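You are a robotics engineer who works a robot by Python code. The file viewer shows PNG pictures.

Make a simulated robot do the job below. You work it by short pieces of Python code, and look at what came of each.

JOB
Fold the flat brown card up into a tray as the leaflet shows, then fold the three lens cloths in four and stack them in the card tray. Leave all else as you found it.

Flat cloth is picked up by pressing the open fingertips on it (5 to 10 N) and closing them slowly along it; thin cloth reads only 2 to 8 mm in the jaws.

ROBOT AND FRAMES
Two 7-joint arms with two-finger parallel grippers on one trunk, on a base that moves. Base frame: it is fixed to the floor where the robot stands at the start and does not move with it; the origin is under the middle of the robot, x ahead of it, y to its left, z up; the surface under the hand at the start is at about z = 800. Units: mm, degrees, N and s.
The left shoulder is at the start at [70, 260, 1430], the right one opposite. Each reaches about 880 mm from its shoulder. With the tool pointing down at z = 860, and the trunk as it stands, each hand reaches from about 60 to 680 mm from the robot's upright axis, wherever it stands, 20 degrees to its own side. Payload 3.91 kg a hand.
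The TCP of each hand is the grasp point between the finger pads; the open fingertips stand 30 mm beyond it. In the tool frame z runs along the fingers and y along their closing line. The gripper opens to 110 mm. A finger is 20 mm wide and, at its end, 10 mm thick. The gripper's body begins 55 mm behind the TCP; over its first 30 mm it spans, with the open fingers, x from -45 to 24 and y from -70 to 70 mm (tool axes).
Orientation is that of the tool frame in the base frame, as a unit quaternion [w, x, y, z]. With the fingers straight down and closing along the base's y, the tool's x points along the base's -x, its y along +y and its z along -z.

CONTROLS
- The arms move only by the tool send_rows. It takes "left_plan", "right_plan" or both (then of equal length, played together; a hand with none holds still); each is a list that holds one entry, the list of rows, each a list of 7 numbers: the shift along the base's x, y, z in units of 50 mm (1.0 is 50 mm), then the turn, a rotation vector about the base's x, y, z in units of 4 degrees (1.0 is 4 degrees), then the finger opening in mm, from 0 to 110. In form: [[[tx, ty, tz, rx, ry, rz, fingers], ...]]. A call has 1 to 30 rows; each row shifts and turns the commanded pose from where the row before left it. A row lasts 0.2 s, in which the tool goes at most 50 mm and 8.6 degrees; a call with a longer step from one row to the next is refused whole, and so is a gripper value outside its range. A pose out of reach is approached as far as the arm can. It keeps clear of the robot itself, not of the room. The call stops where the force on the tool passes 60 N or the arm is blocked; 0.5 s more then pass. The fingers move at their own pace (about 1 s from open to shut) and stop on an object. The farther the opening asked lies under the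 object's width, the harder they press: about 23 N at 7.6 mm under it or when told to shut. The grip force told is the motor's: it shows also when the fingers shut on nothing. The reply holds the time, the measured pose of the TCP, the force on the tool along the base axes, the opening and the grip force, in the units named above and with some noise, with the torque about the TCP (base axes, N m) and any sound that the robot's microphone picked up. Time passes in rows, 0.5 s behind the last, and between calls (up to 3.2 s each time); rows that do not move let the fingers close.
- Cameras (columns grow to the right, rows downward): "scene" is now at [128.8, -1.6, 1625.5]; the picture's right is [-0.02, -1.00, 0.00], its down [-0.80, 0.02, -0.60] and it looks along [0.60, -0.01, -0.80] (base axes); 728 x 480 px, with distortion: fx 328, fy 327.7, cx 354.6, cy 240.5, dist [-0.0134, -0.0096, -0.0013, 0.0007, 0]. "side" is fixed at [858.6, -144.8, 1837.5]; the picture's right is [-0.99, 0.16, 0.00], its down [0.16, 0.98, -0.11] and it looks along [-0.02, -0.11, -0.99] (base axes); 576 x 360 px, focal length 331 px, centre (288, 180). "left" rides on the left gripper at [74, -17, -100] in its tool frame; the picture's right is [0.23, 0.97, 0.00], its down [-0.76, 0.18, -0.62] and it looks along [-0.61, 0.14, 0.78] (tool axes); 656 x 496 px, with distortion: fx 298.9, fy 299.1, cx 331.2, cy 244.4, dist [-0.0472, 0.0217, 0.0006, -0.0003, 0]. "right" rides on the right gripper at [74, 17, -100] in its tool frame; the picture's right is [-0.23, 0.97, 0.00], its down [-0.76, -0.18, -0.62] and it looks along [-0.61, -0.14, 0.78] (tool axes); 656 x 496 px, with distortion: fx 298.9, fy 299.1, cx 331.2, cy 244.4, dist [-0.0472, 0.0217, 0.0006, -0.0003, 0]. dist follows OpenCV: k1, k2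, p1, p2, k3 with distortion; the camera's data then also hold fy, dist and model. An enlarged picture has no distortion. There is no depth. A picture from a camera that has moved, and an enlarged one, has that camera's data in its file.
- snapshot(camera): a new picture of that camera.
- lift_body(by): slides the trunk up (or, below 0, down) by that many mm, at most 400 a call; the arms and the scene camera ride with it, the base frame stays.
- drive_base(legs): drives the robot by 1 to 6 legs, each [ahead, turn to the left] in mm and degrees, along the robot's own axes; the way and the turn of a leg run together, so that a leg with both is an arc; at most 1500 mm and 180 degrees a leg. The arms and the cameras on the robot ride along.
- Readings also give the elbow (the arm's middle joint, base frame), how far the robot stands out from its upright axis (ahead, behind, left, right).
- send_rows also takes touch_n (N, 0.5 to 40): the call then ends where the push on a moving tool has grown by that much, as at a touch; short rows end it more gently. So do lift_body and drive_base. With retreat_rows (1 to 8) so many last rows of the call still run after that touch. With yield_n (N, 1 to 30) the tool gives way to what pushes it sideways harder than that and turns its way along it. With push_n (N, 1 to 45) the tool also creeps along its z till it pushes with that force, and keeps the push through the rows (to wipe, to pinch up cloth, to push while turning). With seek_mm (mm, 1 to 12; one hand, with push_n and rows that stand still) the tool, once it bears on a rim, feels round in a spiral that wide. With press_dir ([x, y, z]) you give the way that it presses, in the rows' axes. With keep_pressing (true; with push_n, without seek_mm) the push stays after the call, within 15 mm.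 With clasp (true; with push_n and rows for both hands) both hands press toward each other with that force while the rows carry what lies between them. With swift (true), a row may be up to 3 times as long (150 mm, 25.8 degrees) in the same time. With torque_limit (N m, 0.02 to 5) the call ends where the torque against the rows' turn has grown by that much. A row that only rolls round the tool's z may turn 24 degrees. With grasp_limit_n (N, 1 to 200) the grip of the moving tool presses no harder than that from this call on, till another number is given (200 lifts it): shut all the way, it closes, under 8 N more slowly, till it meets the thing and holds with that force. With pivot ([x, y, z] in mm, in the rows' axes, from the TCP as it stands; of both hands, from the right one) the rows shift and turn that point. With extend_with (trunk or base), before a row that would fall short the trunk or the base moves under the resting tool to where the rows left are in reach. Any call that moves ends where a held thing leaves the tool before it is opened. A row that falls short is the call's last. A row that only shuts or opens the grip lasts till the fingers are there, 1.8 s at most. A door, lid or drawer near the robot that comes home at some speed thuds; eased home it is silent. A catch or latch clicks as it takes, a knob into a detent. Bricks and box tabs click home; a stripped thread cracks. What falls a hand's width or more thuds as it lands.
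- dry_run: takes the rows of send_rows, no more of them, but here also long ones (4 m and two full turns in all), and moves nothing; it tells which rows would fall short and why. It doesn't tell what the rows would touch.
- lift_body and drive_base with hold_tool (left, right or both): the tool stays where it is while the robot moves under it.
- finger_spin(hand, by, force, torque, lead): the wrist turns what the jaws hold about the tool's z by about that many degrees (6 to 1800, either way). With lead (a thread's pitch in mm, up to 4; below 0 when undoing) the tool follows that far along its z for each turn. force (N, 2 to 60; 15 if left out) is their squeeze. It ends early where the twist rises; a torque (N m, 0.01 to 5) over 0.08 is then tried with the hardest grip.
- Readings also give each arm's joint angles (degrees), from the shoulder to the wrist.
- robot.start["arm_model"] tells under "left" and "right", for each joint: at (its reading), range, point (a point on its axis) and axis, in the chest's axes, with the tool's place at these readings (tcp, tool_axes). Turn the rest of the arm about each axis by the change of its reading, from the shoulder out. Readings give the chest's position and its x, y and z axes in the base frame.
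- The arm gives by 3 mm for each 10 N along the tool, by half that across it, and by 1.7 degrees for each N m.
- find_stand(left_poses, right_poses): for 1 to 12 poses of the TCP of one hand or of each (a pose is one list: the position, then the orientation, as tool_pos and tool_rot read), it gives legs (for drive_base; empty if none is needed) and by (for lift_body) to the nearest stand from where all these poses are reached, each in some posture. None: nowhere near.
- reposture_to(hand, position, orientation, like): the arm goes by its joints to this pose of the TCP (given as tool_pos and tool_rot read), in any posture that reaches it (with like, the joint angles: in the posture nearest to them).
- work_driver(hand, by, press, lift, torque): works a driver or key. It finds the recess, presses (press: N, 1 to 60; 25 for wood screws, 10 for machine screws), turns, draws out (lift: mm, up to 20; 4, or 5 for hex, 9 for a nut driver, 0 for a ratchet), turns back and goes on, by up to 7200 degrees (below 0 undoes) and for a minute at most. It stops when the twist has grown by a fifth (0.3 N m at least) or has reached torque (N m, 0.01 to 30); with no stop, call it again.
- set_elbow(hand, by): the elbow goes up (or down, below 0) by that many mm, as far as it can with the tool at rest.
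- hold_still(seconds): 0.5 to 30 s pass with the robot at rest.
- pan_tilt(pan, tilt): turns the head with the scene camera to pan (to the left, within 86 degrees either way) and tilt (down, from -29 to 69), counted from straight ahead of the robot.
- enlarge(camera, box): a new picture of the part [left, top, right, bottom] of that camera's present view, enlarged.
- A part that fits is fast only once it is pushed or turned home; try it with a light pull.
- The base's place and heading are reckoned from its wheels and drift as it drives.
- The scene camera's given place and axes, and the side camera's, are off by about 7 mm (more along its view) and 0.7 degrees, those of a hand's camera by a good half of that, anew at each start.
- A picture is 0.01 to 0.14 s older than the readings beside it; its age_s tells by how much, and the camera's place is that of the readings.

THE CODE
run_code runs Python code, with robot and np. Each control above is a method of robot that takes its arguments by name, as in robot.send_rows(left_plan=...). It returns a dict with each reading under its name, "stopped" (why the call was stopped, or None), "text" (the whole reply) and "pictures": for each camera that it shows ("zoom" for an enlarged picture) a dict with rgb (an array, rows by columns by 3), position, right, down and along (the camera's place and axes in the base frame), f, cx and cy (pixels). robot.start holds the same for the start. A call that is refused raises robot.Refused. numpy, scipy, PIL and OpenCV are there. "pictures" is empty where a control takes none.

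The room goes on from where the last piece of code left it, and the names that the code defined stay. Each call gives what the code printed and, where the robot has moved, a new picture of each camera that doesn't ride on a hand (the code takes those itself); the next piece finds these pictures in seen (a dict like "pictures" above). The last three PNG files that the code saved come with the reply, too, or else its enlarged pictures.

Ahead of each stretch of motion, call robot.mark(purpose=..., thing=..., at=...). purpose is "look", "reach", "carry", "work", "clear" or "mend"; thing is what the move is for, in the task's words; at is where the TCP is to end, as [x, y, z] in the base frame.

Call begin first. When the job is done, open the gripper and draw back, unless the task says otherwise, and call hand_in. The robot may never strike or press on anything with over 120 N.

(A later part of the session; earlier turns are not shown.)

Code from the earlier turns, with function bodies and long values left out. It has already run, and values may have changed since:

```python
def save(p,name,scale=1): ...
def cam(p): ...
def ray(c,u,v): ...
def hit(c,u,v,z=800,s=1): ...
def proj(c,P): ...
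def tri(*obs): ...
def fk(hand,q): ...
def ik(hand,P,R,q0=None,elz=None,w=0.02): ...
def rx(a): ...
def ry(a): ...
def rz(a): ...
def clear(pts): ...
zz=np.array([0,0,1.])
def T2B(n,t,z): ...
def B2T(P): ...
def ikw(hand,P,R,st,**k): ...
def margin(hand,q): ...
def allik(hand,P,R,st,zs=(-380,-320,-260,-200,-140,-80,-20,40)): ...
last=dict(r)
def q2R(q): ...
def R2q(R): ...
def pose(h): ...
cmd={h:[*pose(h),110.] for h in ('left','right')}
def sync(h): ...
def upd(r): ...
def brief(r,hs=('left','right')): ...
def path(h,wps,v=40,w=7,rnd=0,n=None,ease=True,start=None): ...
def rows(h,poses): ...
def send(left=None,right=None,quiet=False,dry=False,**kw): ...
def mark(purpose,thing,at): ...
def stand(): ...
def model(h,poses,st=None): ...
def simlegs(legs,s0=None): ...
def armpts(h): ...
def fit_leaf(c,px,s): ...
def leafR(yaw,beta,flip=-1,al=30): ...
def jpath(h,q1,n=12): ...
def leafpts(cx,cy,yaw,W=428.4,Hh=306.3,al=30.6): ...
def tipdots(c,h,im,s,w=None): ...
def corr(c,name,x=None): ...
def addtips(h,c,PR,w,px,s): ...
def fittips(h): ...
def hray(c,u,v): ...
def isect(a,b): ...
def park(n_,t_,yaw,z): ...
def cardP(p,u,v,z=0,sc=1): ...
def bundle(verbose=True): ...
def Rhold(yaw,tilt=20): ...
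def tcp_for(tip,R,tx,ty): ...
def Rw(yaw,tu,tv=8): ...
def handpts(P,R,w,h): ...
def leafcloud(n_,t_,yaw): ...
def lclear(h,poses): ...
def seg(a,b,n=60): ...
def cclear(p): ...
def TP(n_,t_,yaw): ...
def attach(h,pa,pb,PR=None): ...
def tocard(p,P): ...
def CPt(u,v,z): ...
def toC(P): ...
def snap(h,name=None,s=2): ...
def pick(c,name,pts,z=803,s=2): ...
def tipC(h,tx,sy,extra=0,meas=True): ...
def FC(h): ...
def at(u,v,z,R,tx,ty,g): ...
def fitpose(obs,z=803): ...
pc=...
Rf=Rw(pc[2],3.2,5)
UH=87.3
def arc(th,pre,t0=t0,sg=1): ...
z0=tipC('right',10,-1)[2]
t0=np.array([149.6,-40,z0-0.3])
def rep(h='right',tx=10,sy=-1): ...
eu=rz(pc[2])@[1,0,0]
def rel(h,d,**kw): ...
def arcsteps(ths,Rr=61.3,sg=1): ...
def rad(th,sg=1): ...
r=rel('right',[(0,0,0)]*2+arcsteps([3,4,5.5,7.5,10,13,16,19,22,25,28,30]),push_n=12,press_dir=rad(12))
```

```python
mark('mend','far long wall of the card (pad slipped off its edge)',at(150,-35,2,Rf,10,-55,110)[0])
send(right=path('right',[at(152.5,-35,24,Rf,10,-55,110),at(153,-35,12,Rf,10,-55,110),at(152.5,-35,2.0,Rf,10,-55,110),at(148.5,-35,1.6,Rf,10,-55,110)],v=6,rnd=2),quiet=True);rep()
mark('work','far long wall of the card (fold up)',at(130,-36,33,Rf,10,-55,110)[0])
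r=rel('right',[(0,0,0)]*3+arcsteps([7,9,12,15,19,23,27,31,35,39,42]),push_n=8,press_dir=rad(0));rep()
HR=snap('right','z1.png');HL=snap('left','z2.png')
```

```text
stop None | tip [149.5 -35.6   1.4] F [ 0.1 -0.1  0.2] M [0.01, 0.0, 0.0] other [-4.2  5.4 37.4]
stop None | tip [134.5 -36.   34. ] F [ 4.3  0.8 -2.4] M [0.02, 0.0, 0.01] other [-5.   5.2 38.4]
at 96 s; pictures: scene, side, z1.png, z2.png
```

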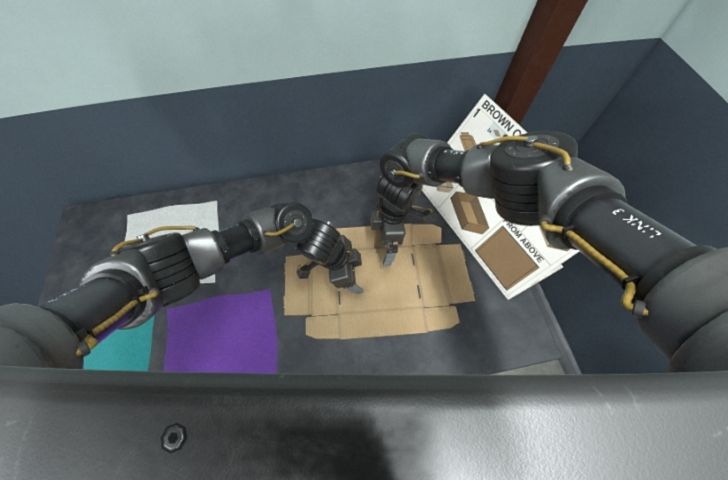

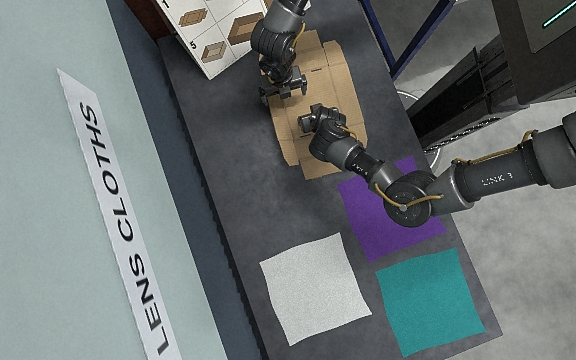

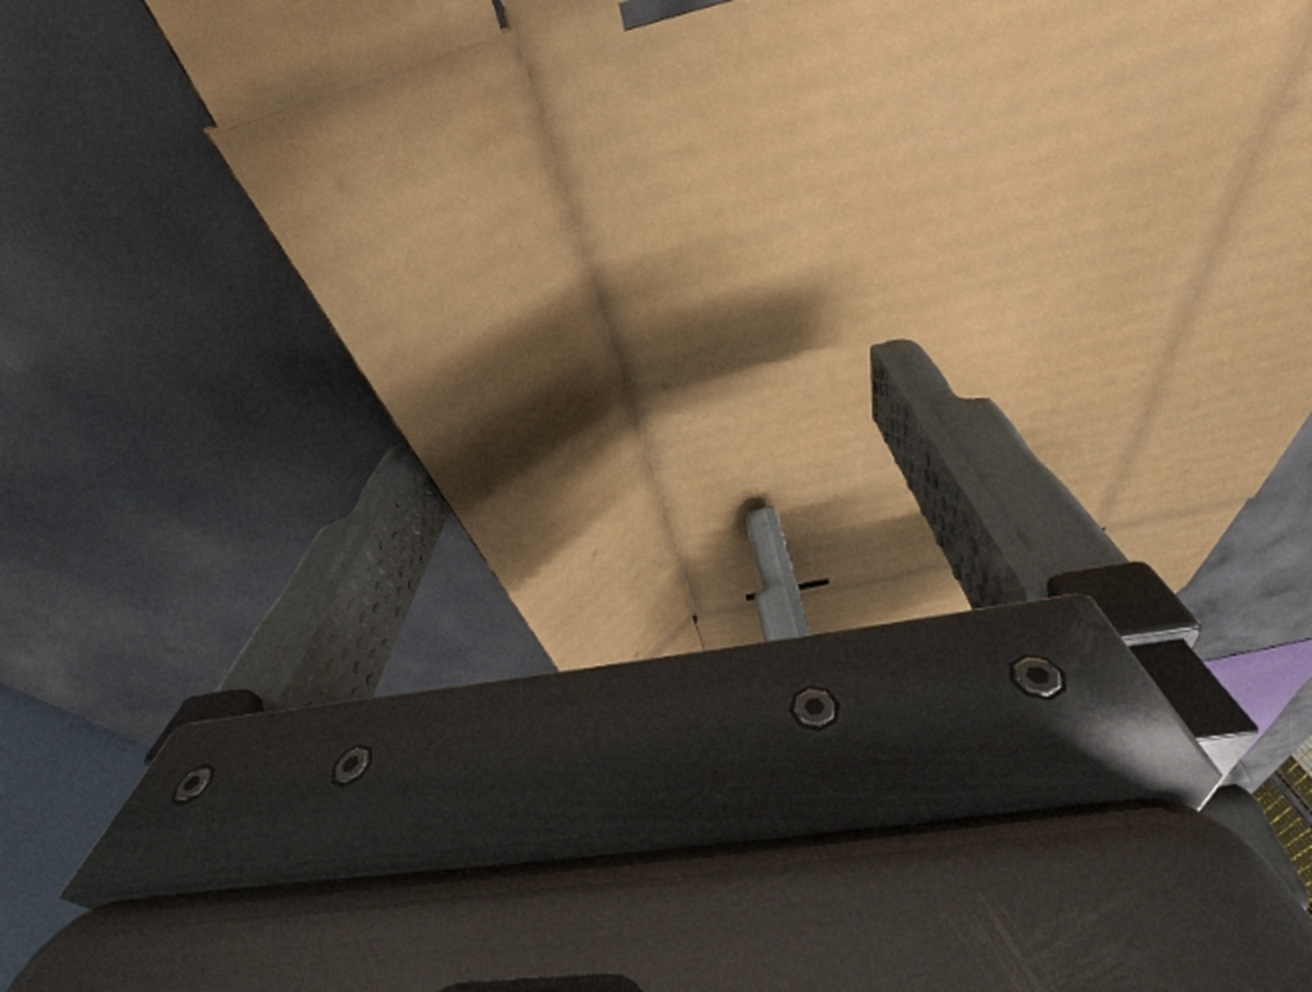

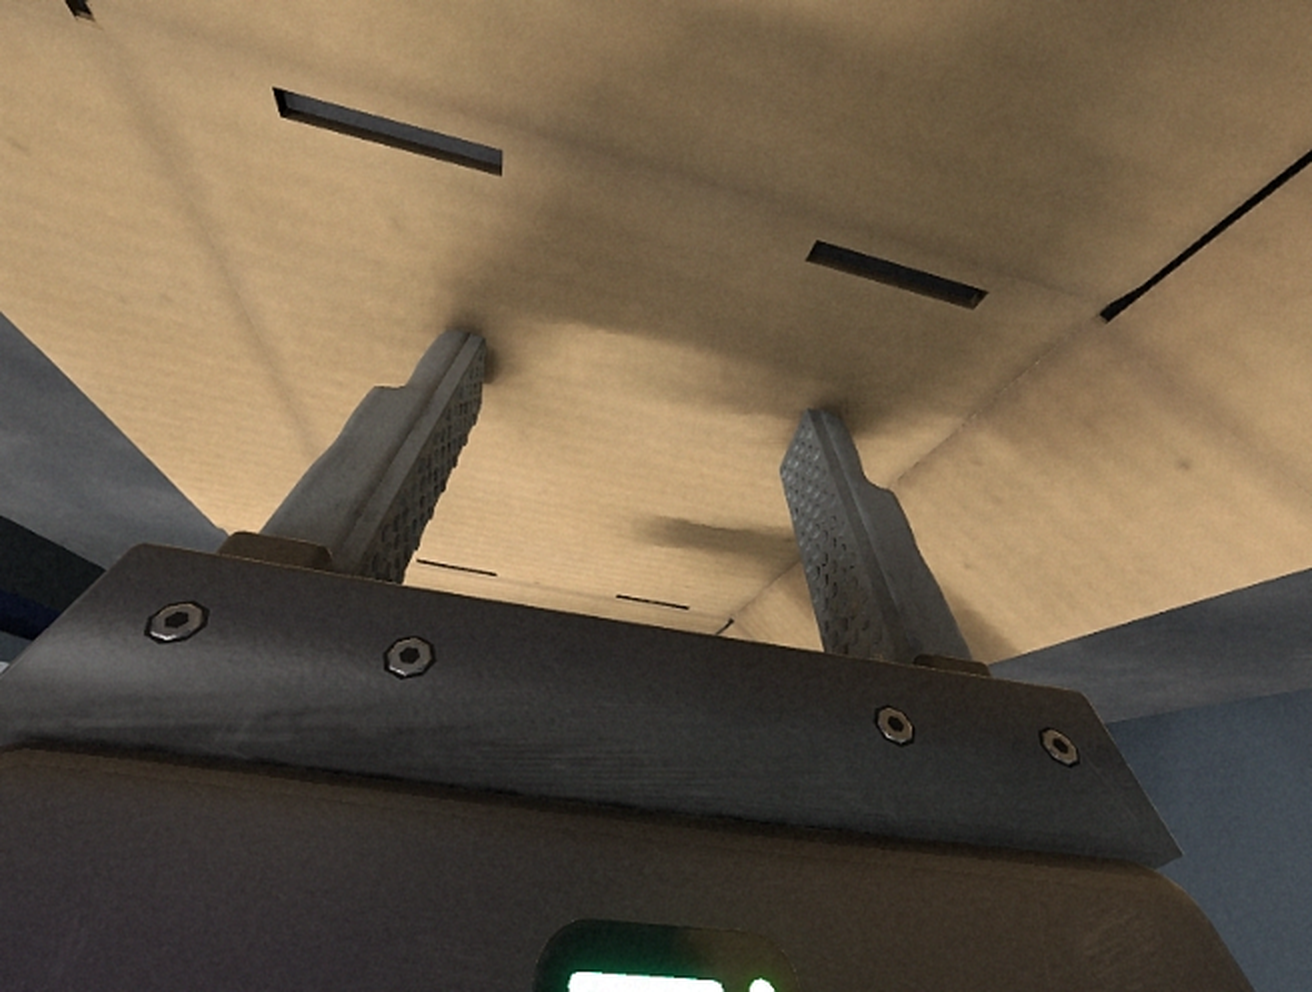

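```python
print('holder',tipC('left',10,1,10),tipC('left',10,-1,10))
mark('work','far long wall of the card (fold up)',at(73,-36,45,Rf,10,-55,110)[0])
r=rel('right',[(0,0,0)]+arcsteps([42,45,49,53,57,61]),push_n=8,press_dir=rad(0));rep()
t=tipC('right',10,-1)
r=send(right=path('right',[at(100,-36,47,Rf,10,-55,110),at(74,-36,46,Rf,10,-55,110)],v=5),touch_n=14,quiet=True);rep()
HLb=snap('left','z1.png');HRb=snap('right')
r=send(right=path('right',[at(102,-36,46,Rf,10,-55,110)],v=10),quiet=True);rep()
HR=snap('right','z2.png');HL=snap('left','z3.png')
```

```text
holder [55.8 58.2  2.5] [-41.   56.9   2.5]
stop None | tip [121.7 -36.1  47. ] F [ 3.2  0.2 -2.2] M [0.02, -0.02, -0.01] other [-4.9  5.1 38.3]
stop None | tip [ 76.  -35.4  47.7] F [3.7 0.1 0.9] M [0.07, -0.26, 0.02] other [-4.9  4.9 37.9]
stop None | tip [100.8 -35.8  46.2] F [ 0.8 -0.5 -0.6] M [0.05, -0.02, -0.03] other [-4.4  5.3 38. ]
at 102 s; pictures: scene, side, z1.png, z2.png, z3.png
```

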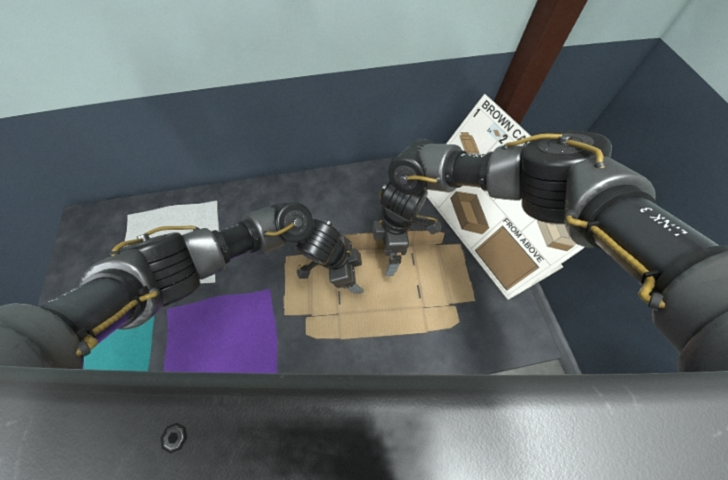

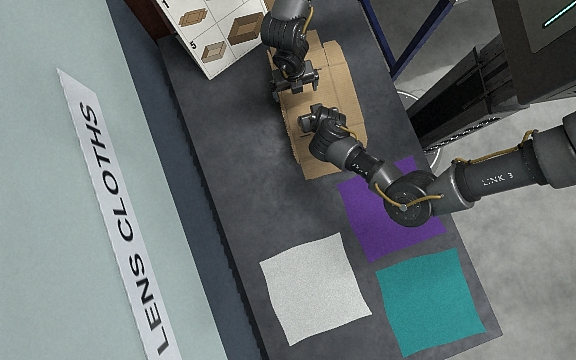

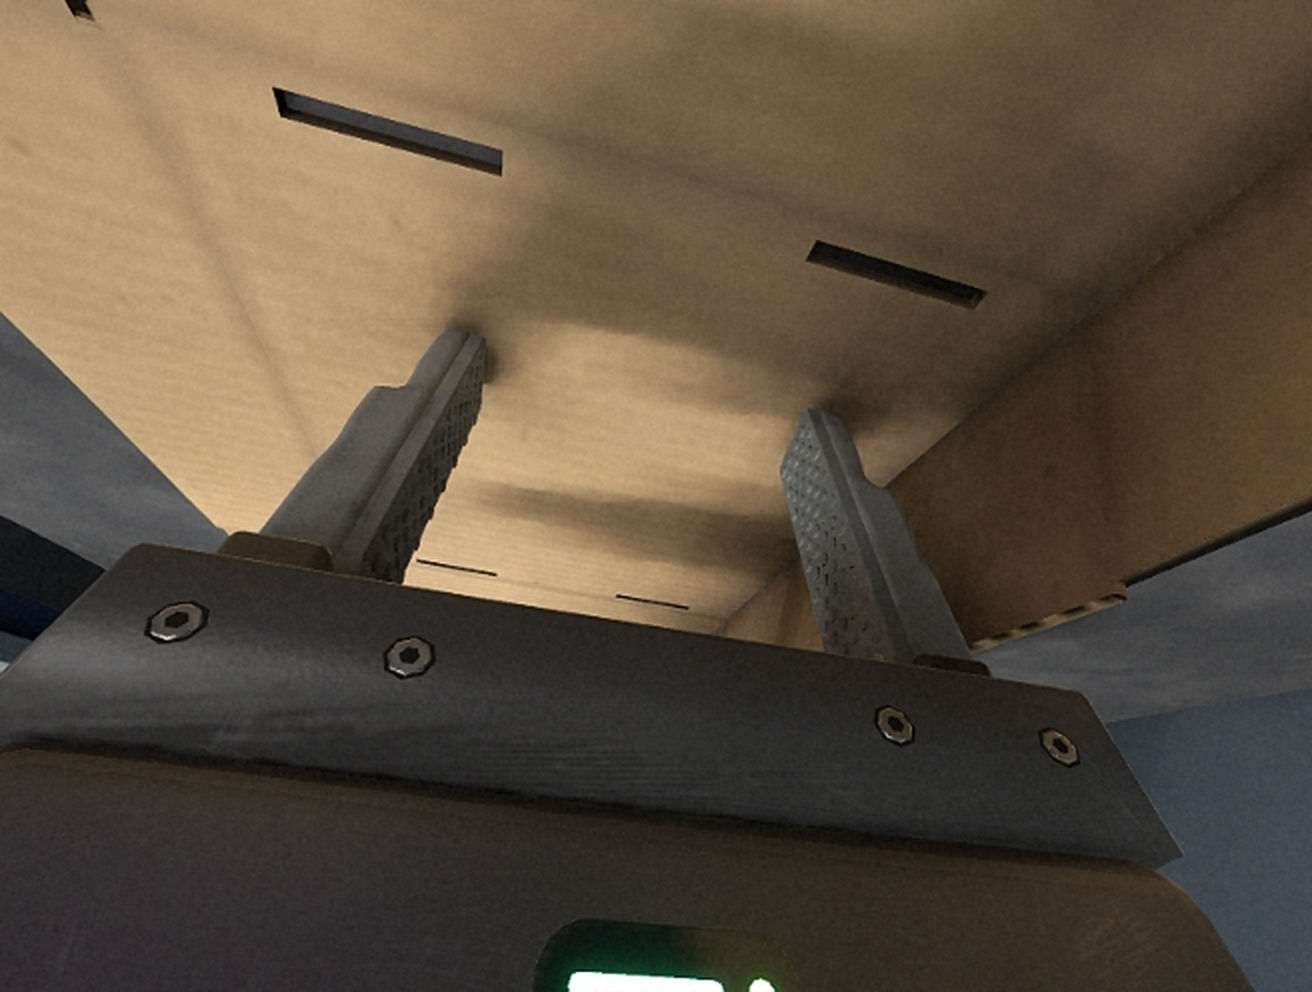

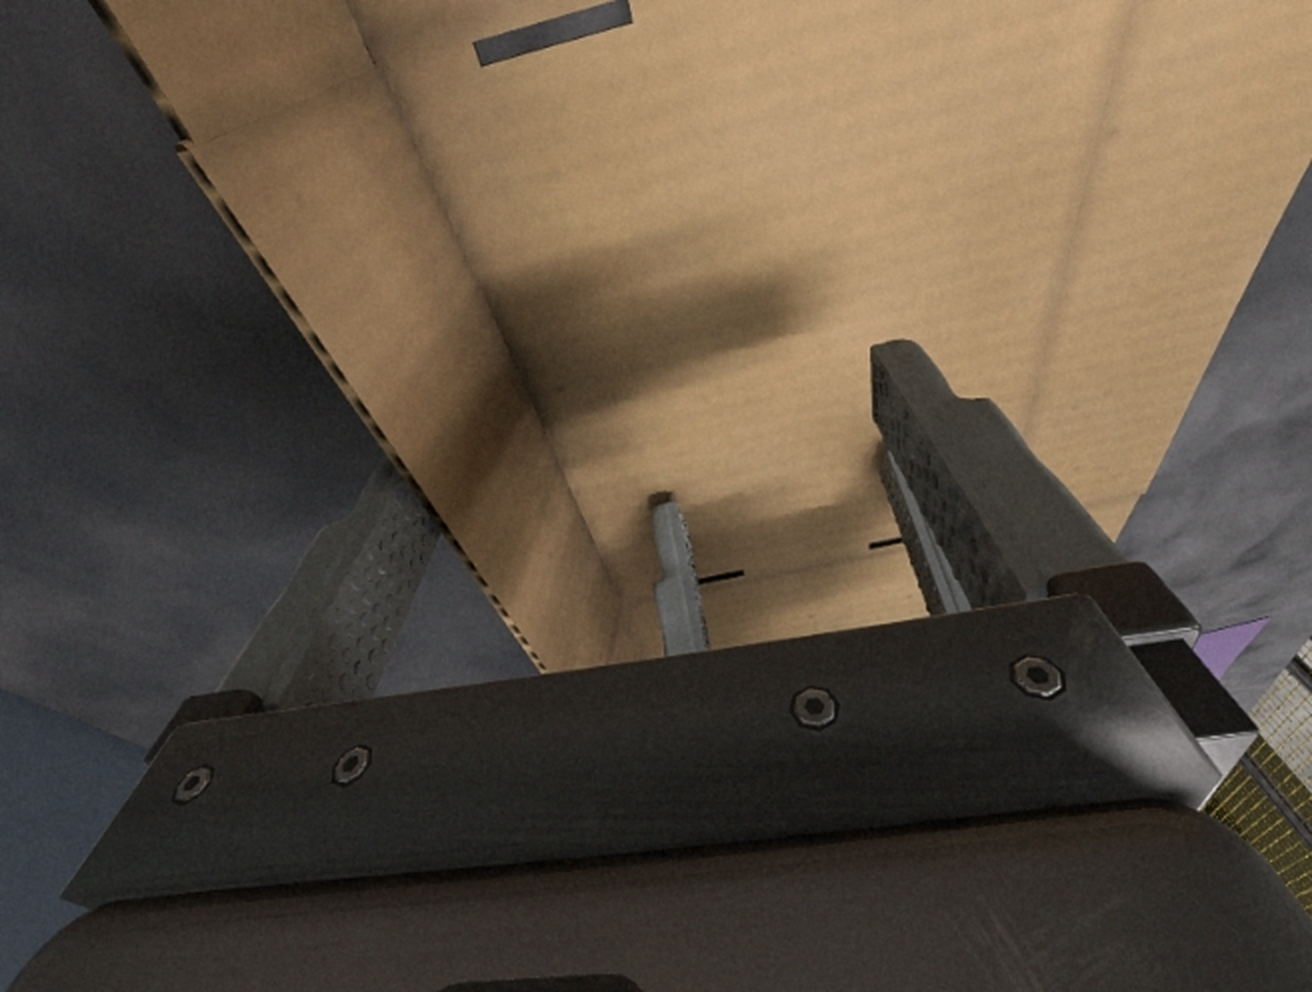

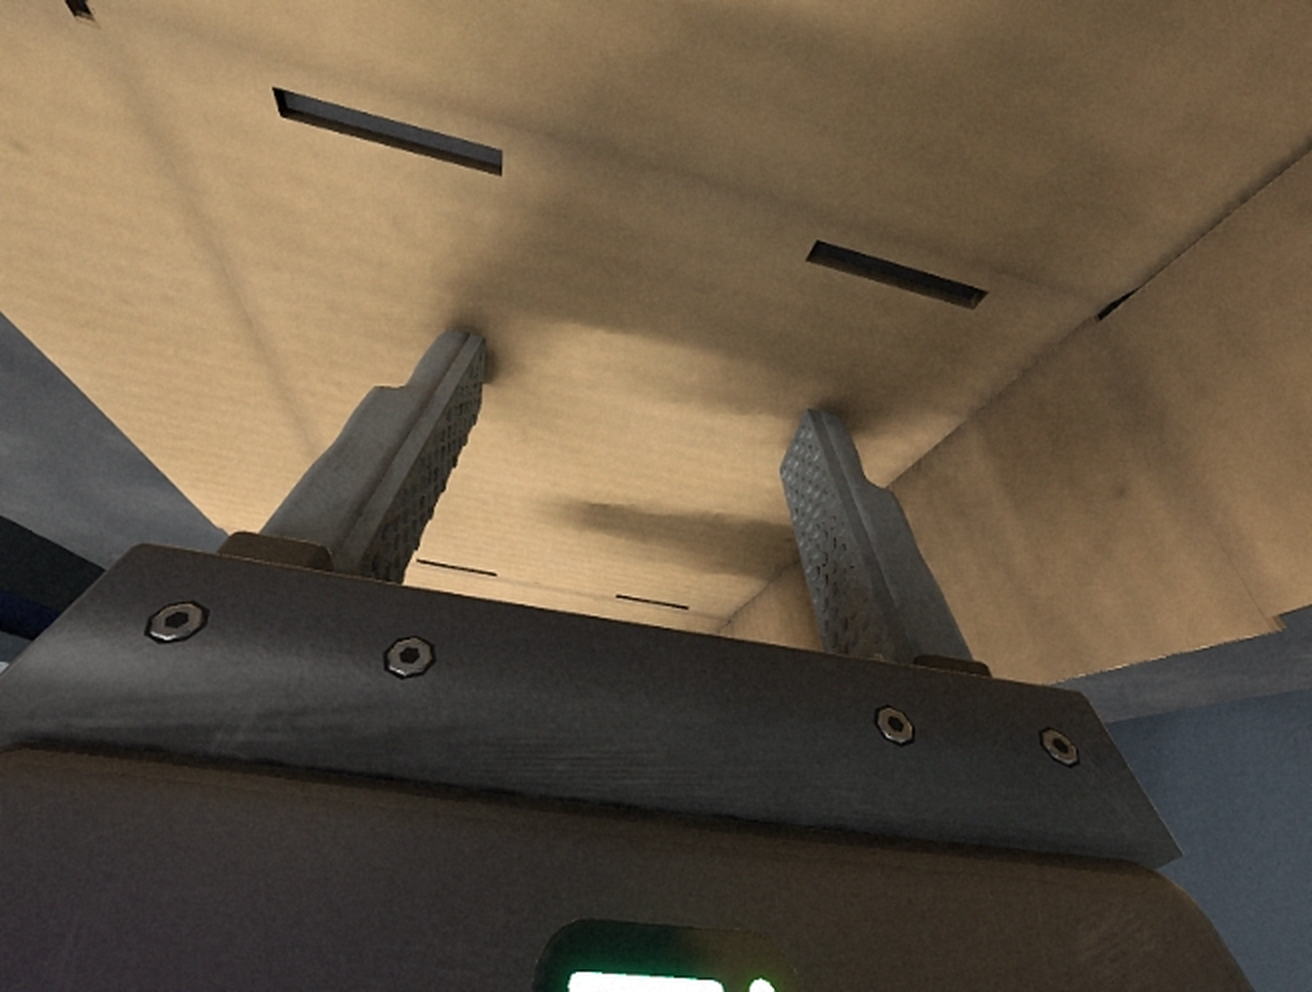

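```python
def angle_fit(c,name,px,fn,s=2,lo=-10,hi=200):
    cc=corr(c,name);ths=np.arange(lo,hi,.25);e=[np.linalg.norm(proj(cc,CPt(*fn(t)))[0]*s-px) for t in ths];i=int(np.argmin(e));return ths[i],round(e[i],1)
def wallpt(th,v,sg=1,r=61.7,off=1.5):   # point on the inner face at the free edge
    a=np.radians(th);return (sg*(UH+r*np.cos(a)-off*np.sin(a)),v,1.7+r*np.sin(a)+off*np.cos(a))
print(angle_fit(HLb,'left',(1118,592),lambda t:wallpt(t,105.1)),angle_fit(HL,'left',(1280,626),lambda t:wallpt(t,105.1)),angle_fit(HR,'right',(187,147),lambda t:wallpt(t,-105.1)))
Rh=Rhold(pc[2],22);sync('left');cmd['left'][2]=76.;sync('right');cmd['right'][2]=110.
mark('work','base of the card (hold down)',tcp_for(CPt(0,58,2.6),Rh,10,0))
send(right=path('right',[at(114,-36,44,Rf,10,-55,110)],v=10),quiet=True)
r=send(left=[at(7,58,5,Rh,10,0,76),at(4,58,5.5,Rh,10,0,55),at(0,58,5.5,Rh,10,0,34),at(0,58,3,Rh,10,0,34)],quiet=True)
r=send(left=[tuple(cmd['left'])]*5,push_n=38,press_dir=[0,0,-1],keep_pressing=True)
HR=snap('right','z2.png');HL=snap('left','z3.png')
```

```text
(np.float64(106.0), np.float64(13.3)) (np.float64(81.75), np.float64(1.0)) (np.float64(78.5), np.float64(13.1))
t 104.7 stopped: None
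  left [ 728.3 -447.3  834. ] z [0.049, -0.374, -0.926] F [-3.0, 4.5, 38.1] M [0.02, 0.32, -0.2] w 37.2 g 6.7 q [38.9, 12.2, -74.8, 69.7, -50.1, -29.0, 35.8] el [598.0, -152.0, 1142.0]
  > left joints allow a turn about the tool's z of: [250.0, -190.0]
  > stops so far: 3
at 105 s; pictures: scene, side, z2.png, z3.png
```

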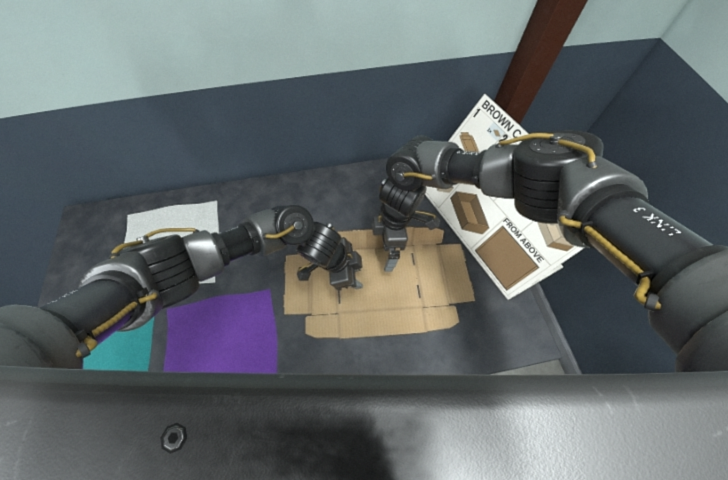

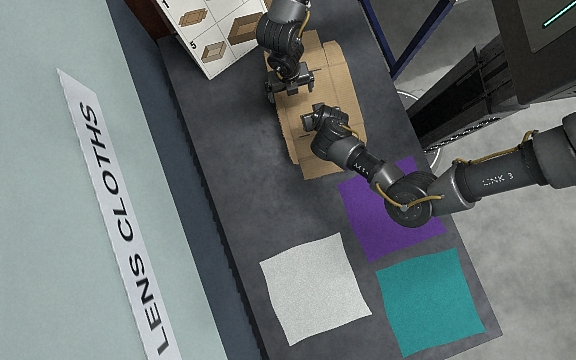

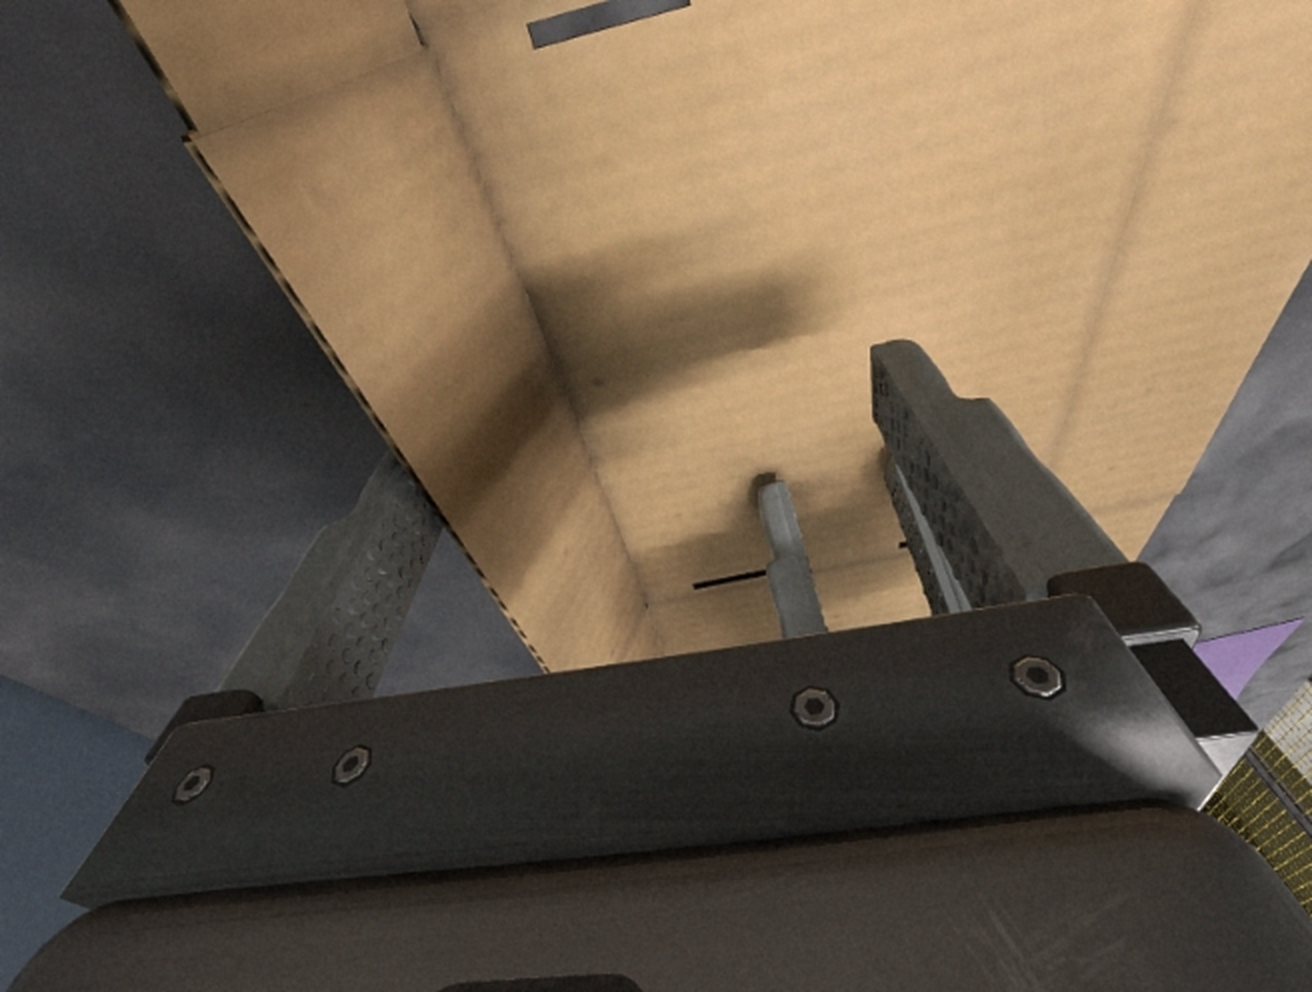

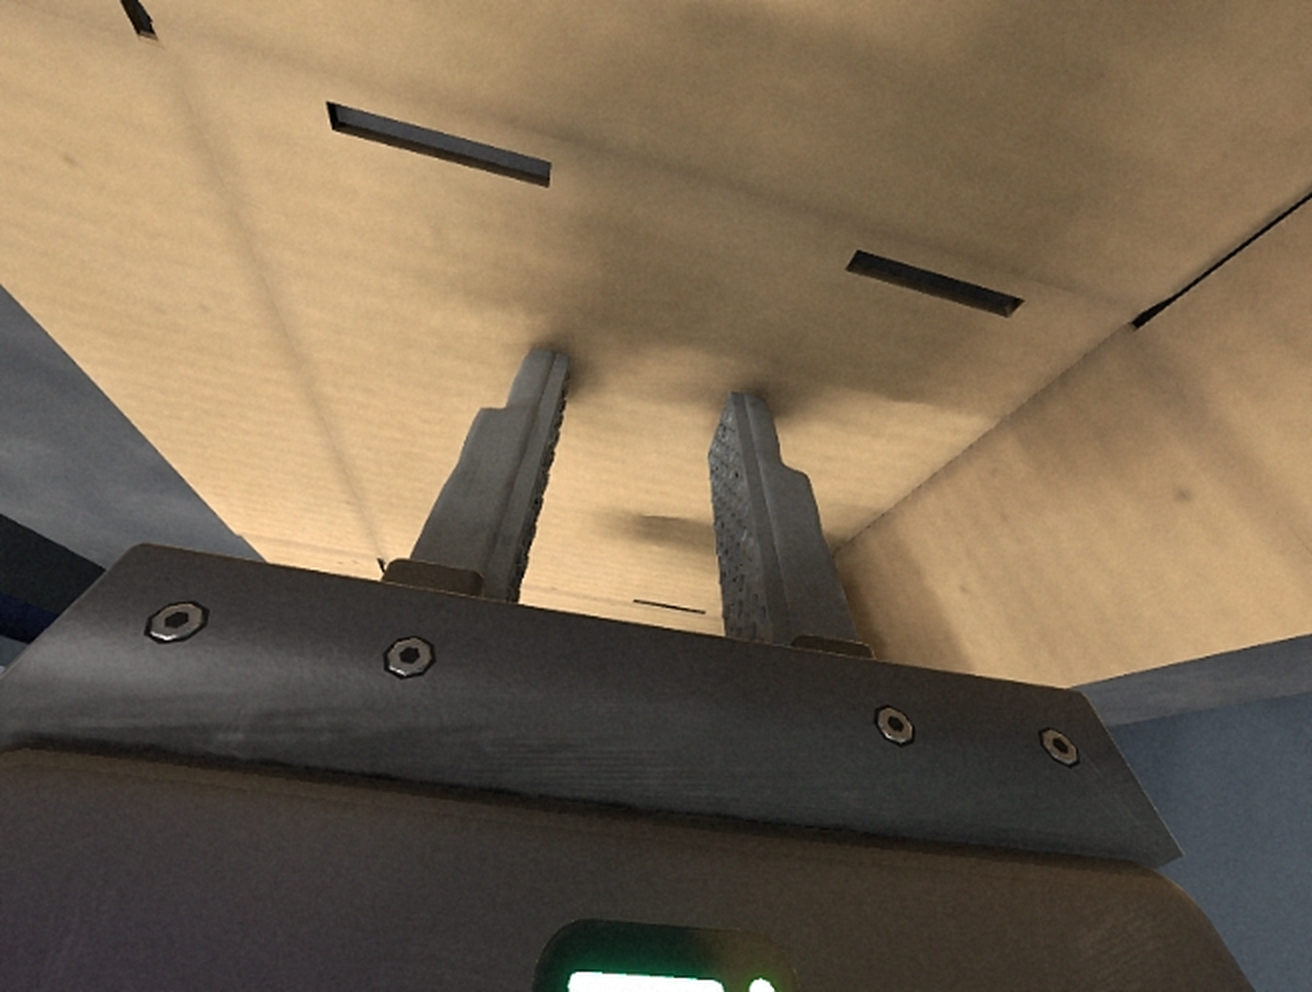

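```python
pc=fitpose([(HR,'right',2,{(63.2,-103.4):(527,24),(63.2,-98.8):(534,48)}),(HL,'left',2,{(-63.2,103.4):(327,101),(-63.2,98.8):(334,131),(-27.7,103.4):(551,161),(-27.7,98.8):(549,186),(27.7,103.4):(856,250),(27.7,98.8):(845,270),(63.2,103.4):(1025,300),(63.2,98.8):(1011,317)})])
eu=rz(pc[2])@[1,0,0];ev=rz(pc[2])@[0,1,0]
print(angle_fit(HR,'right',(194,139),lambda t:wallpt(t,-105.1)),FC('right'),tipC('right',10,-1))
def outer(th,r,v,sg=1,off=1.5):
    a=np.radians(th);return (sg*(UH+r*np.cos(a)+off*np.sin(a)),v,1.7+r*np.sin(a)-off*np.cos(a))
sync('right');cmd['right'][2]=110.
mark('work','far long wall of the card (bend past upright)',at(*outer(138,48,-36),Rf,10,-55,110)[0])
r=send(right=path('right',[at(*outer(th,r_,-36),Rf,10,-55,110) for th,r_ in ((90,46),(105,48),(120,48),(130,48),(139,48))],v=8)+[at(*outer(139,48,-36),Rf,10,-55,110)]*3,quiet=True);rep()
HLb=snap('left','z1.png')
r=send(right=path('right',[at(*outer(th,r_,-36),Rf,10,-55,110) for th,r_ in ((120,49),(100,48))]+[at(104,-36,46,Rf,10,-55,110)],v=12),quiet=True);rep()
HR=snap('right','z2.png');HL=snap('left','z3.png')
```

```text
pose [734.59, -507.32, 5.79] res [-0.4, 0.3, -0.5, 0.5, -0.6, -0.5, -0.6, -0.3, 0.1, -0.5, 0.1, -0.5, 0.7, 0.3, 0.4, 0.2, 0.6, 0.3, 0.0, 0.1]
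(np.float64(65.25), np.float64(2.9)) [ 1.4 -0.3  0.3] [115.  -33.4  44.1]
stop None | tip [ 53.9 -35.8  36.1] F [ 5.3 -0.   2.7] M [0.06, -0.33, 0.04] other [-2.8  4.4 38. ]
stop None | tip [103.3 -35.8  45.2] F [ 0.2 -0.5  0.1] M [0.05, -0.03, -0.01] other [-2.8  4.6 37.4]
at 109 s; pictures: scene, side, z1.png, z2.png, z3.png
```

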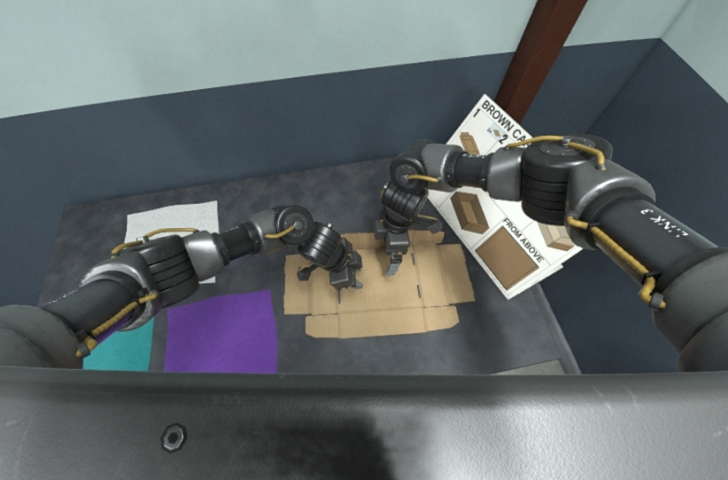

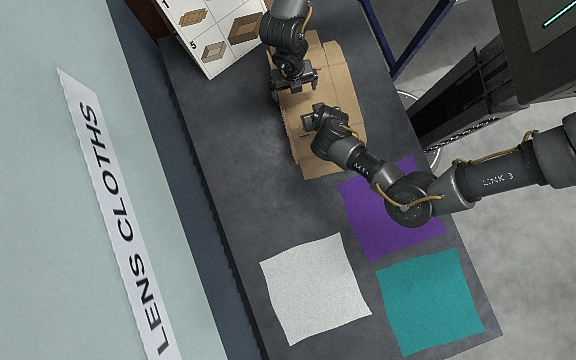

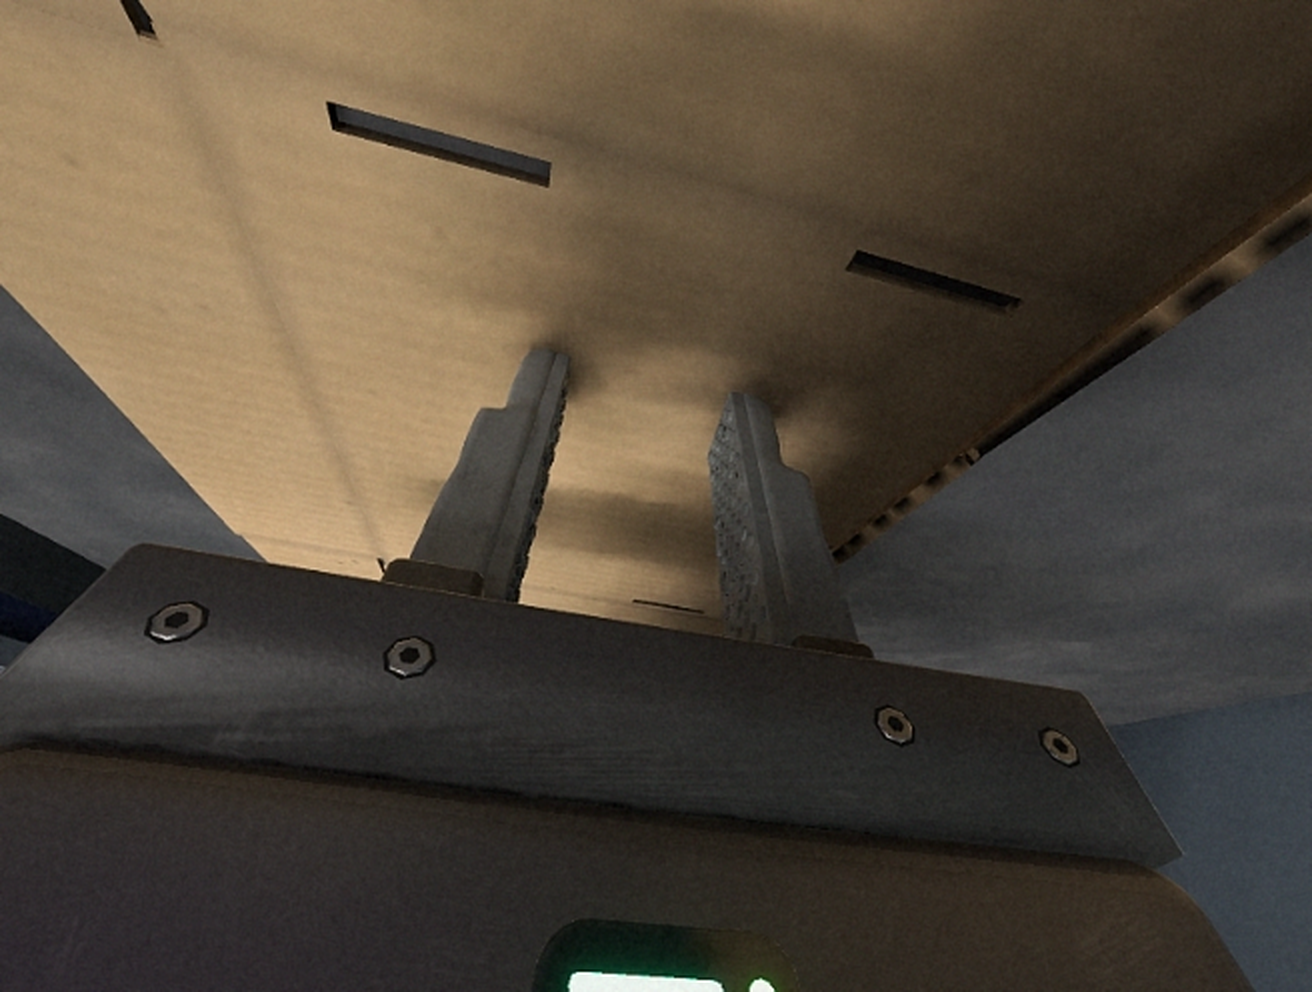

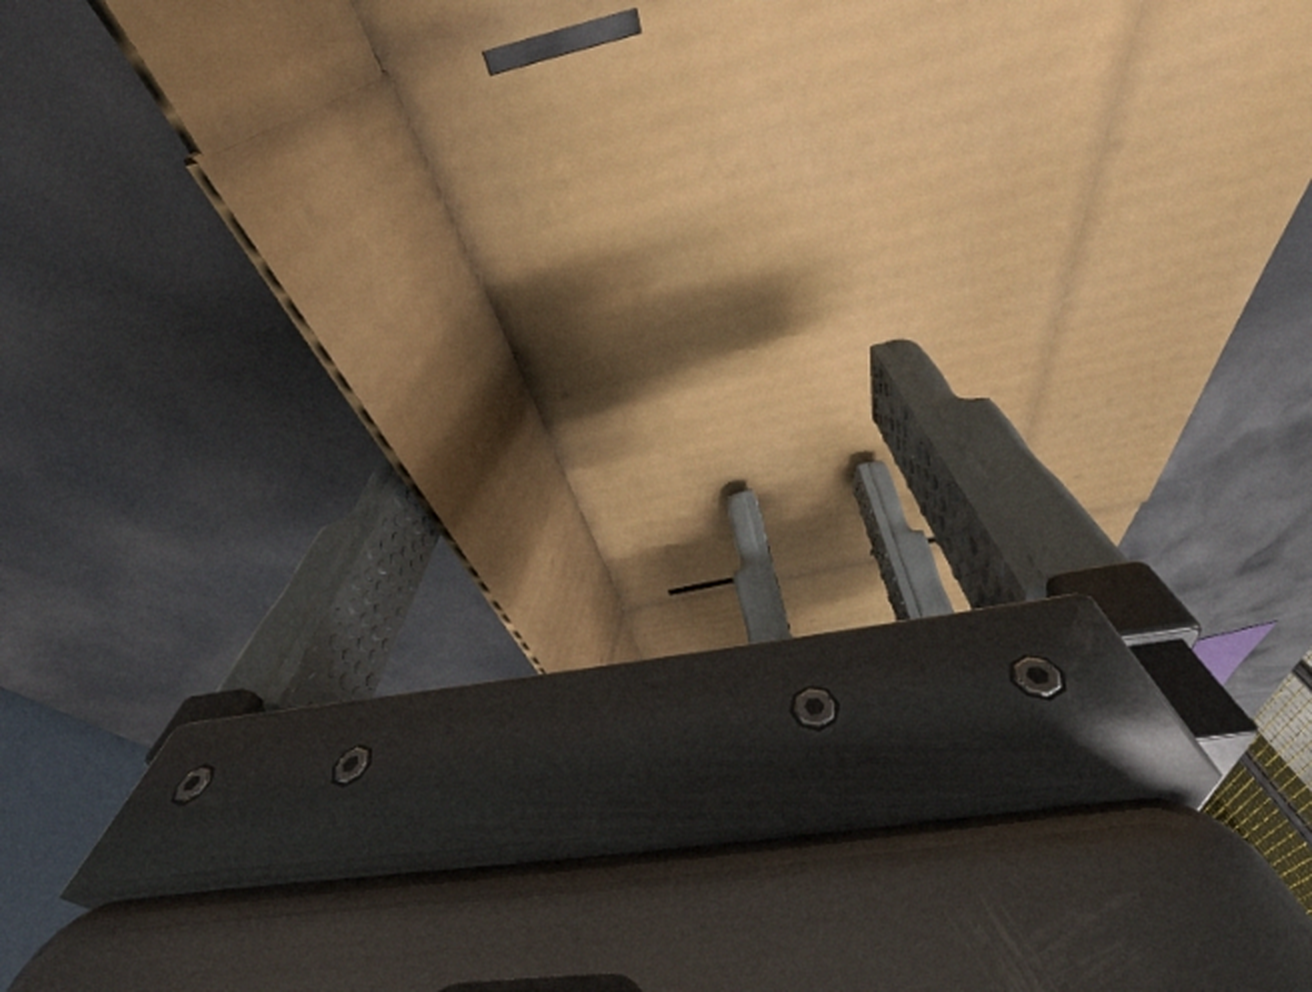

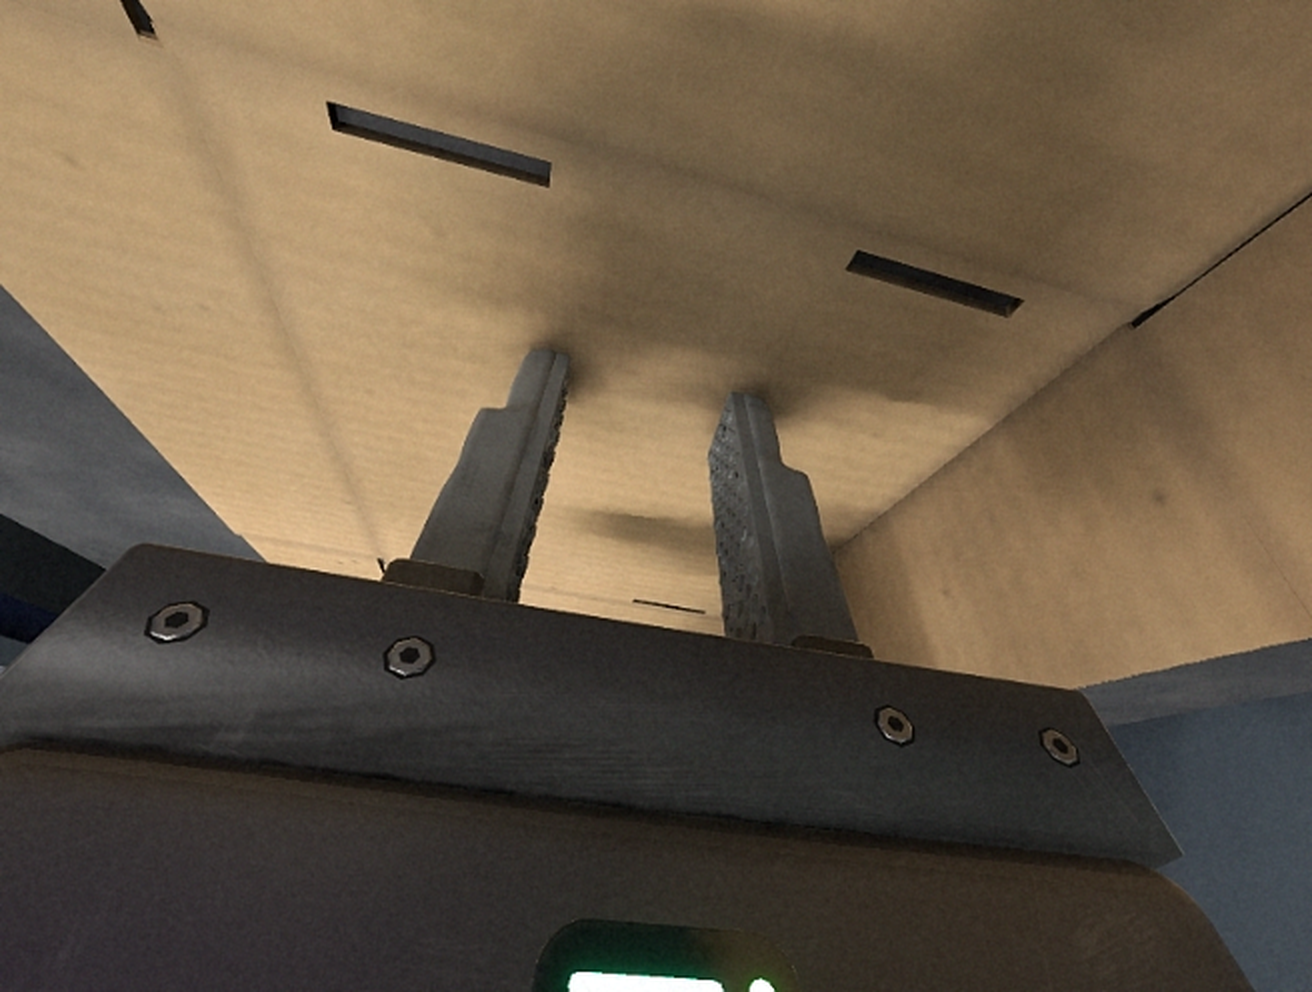

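```python
print(angle_fit(HLb,'left',(958,455),lambda t:wallpt(t,105.1)),angle_fit(HR,'right',(201,154),lambda t:wallpt(t,-105.1)))
Rh=Rhold(pc[2],22);sync('left');cmd['left'][2]=37.;sync('right');cmd['right'][2]=110.
mark('work','base of the card (hold down)',tcp_for(CPt(0,58,2.6),Rh,10,0))
r=send(left=[at(0,58,5,Rh,10,0,37),at(0,58,5.5,Rh,10,0,15),at(0,58,5.5,Rh,10,0,0),at(0,58,4.5,Rh,10,0,0),at(0,58,3,Rh,10,0,0)],quiet=True)
r=send(left=[tuple(cmd['left'])]*5,push_n=38,press_dir=[0,0,-1],keep_pressing=True)
HL=snap('left','z1.png');HR=snap('right','z2.png')
```

```text
(np.float64(137.25), np.float64(17.7)) (np.float64(77.0), np.float64(5.1))
t 112.1 stopped: None
  left [ 728.  -447.7  834. ] z [0.045, -0.372, -0.927] F [-3.7, 4.2, 38.1] M [0.07, 0.12, 0.0] w 0.0 g 18.0 q [39.1, 12.0, -75.0, 69.4, -50.3, -28.8, 34.9] el [599.0, -153.0, 1143.0]
  > left joints allow a turn about the tool's z of: [250.0, -200.0]
  > stops so far: 3
at 112 s; pictures: scene, side, z1.png, z2.png
```

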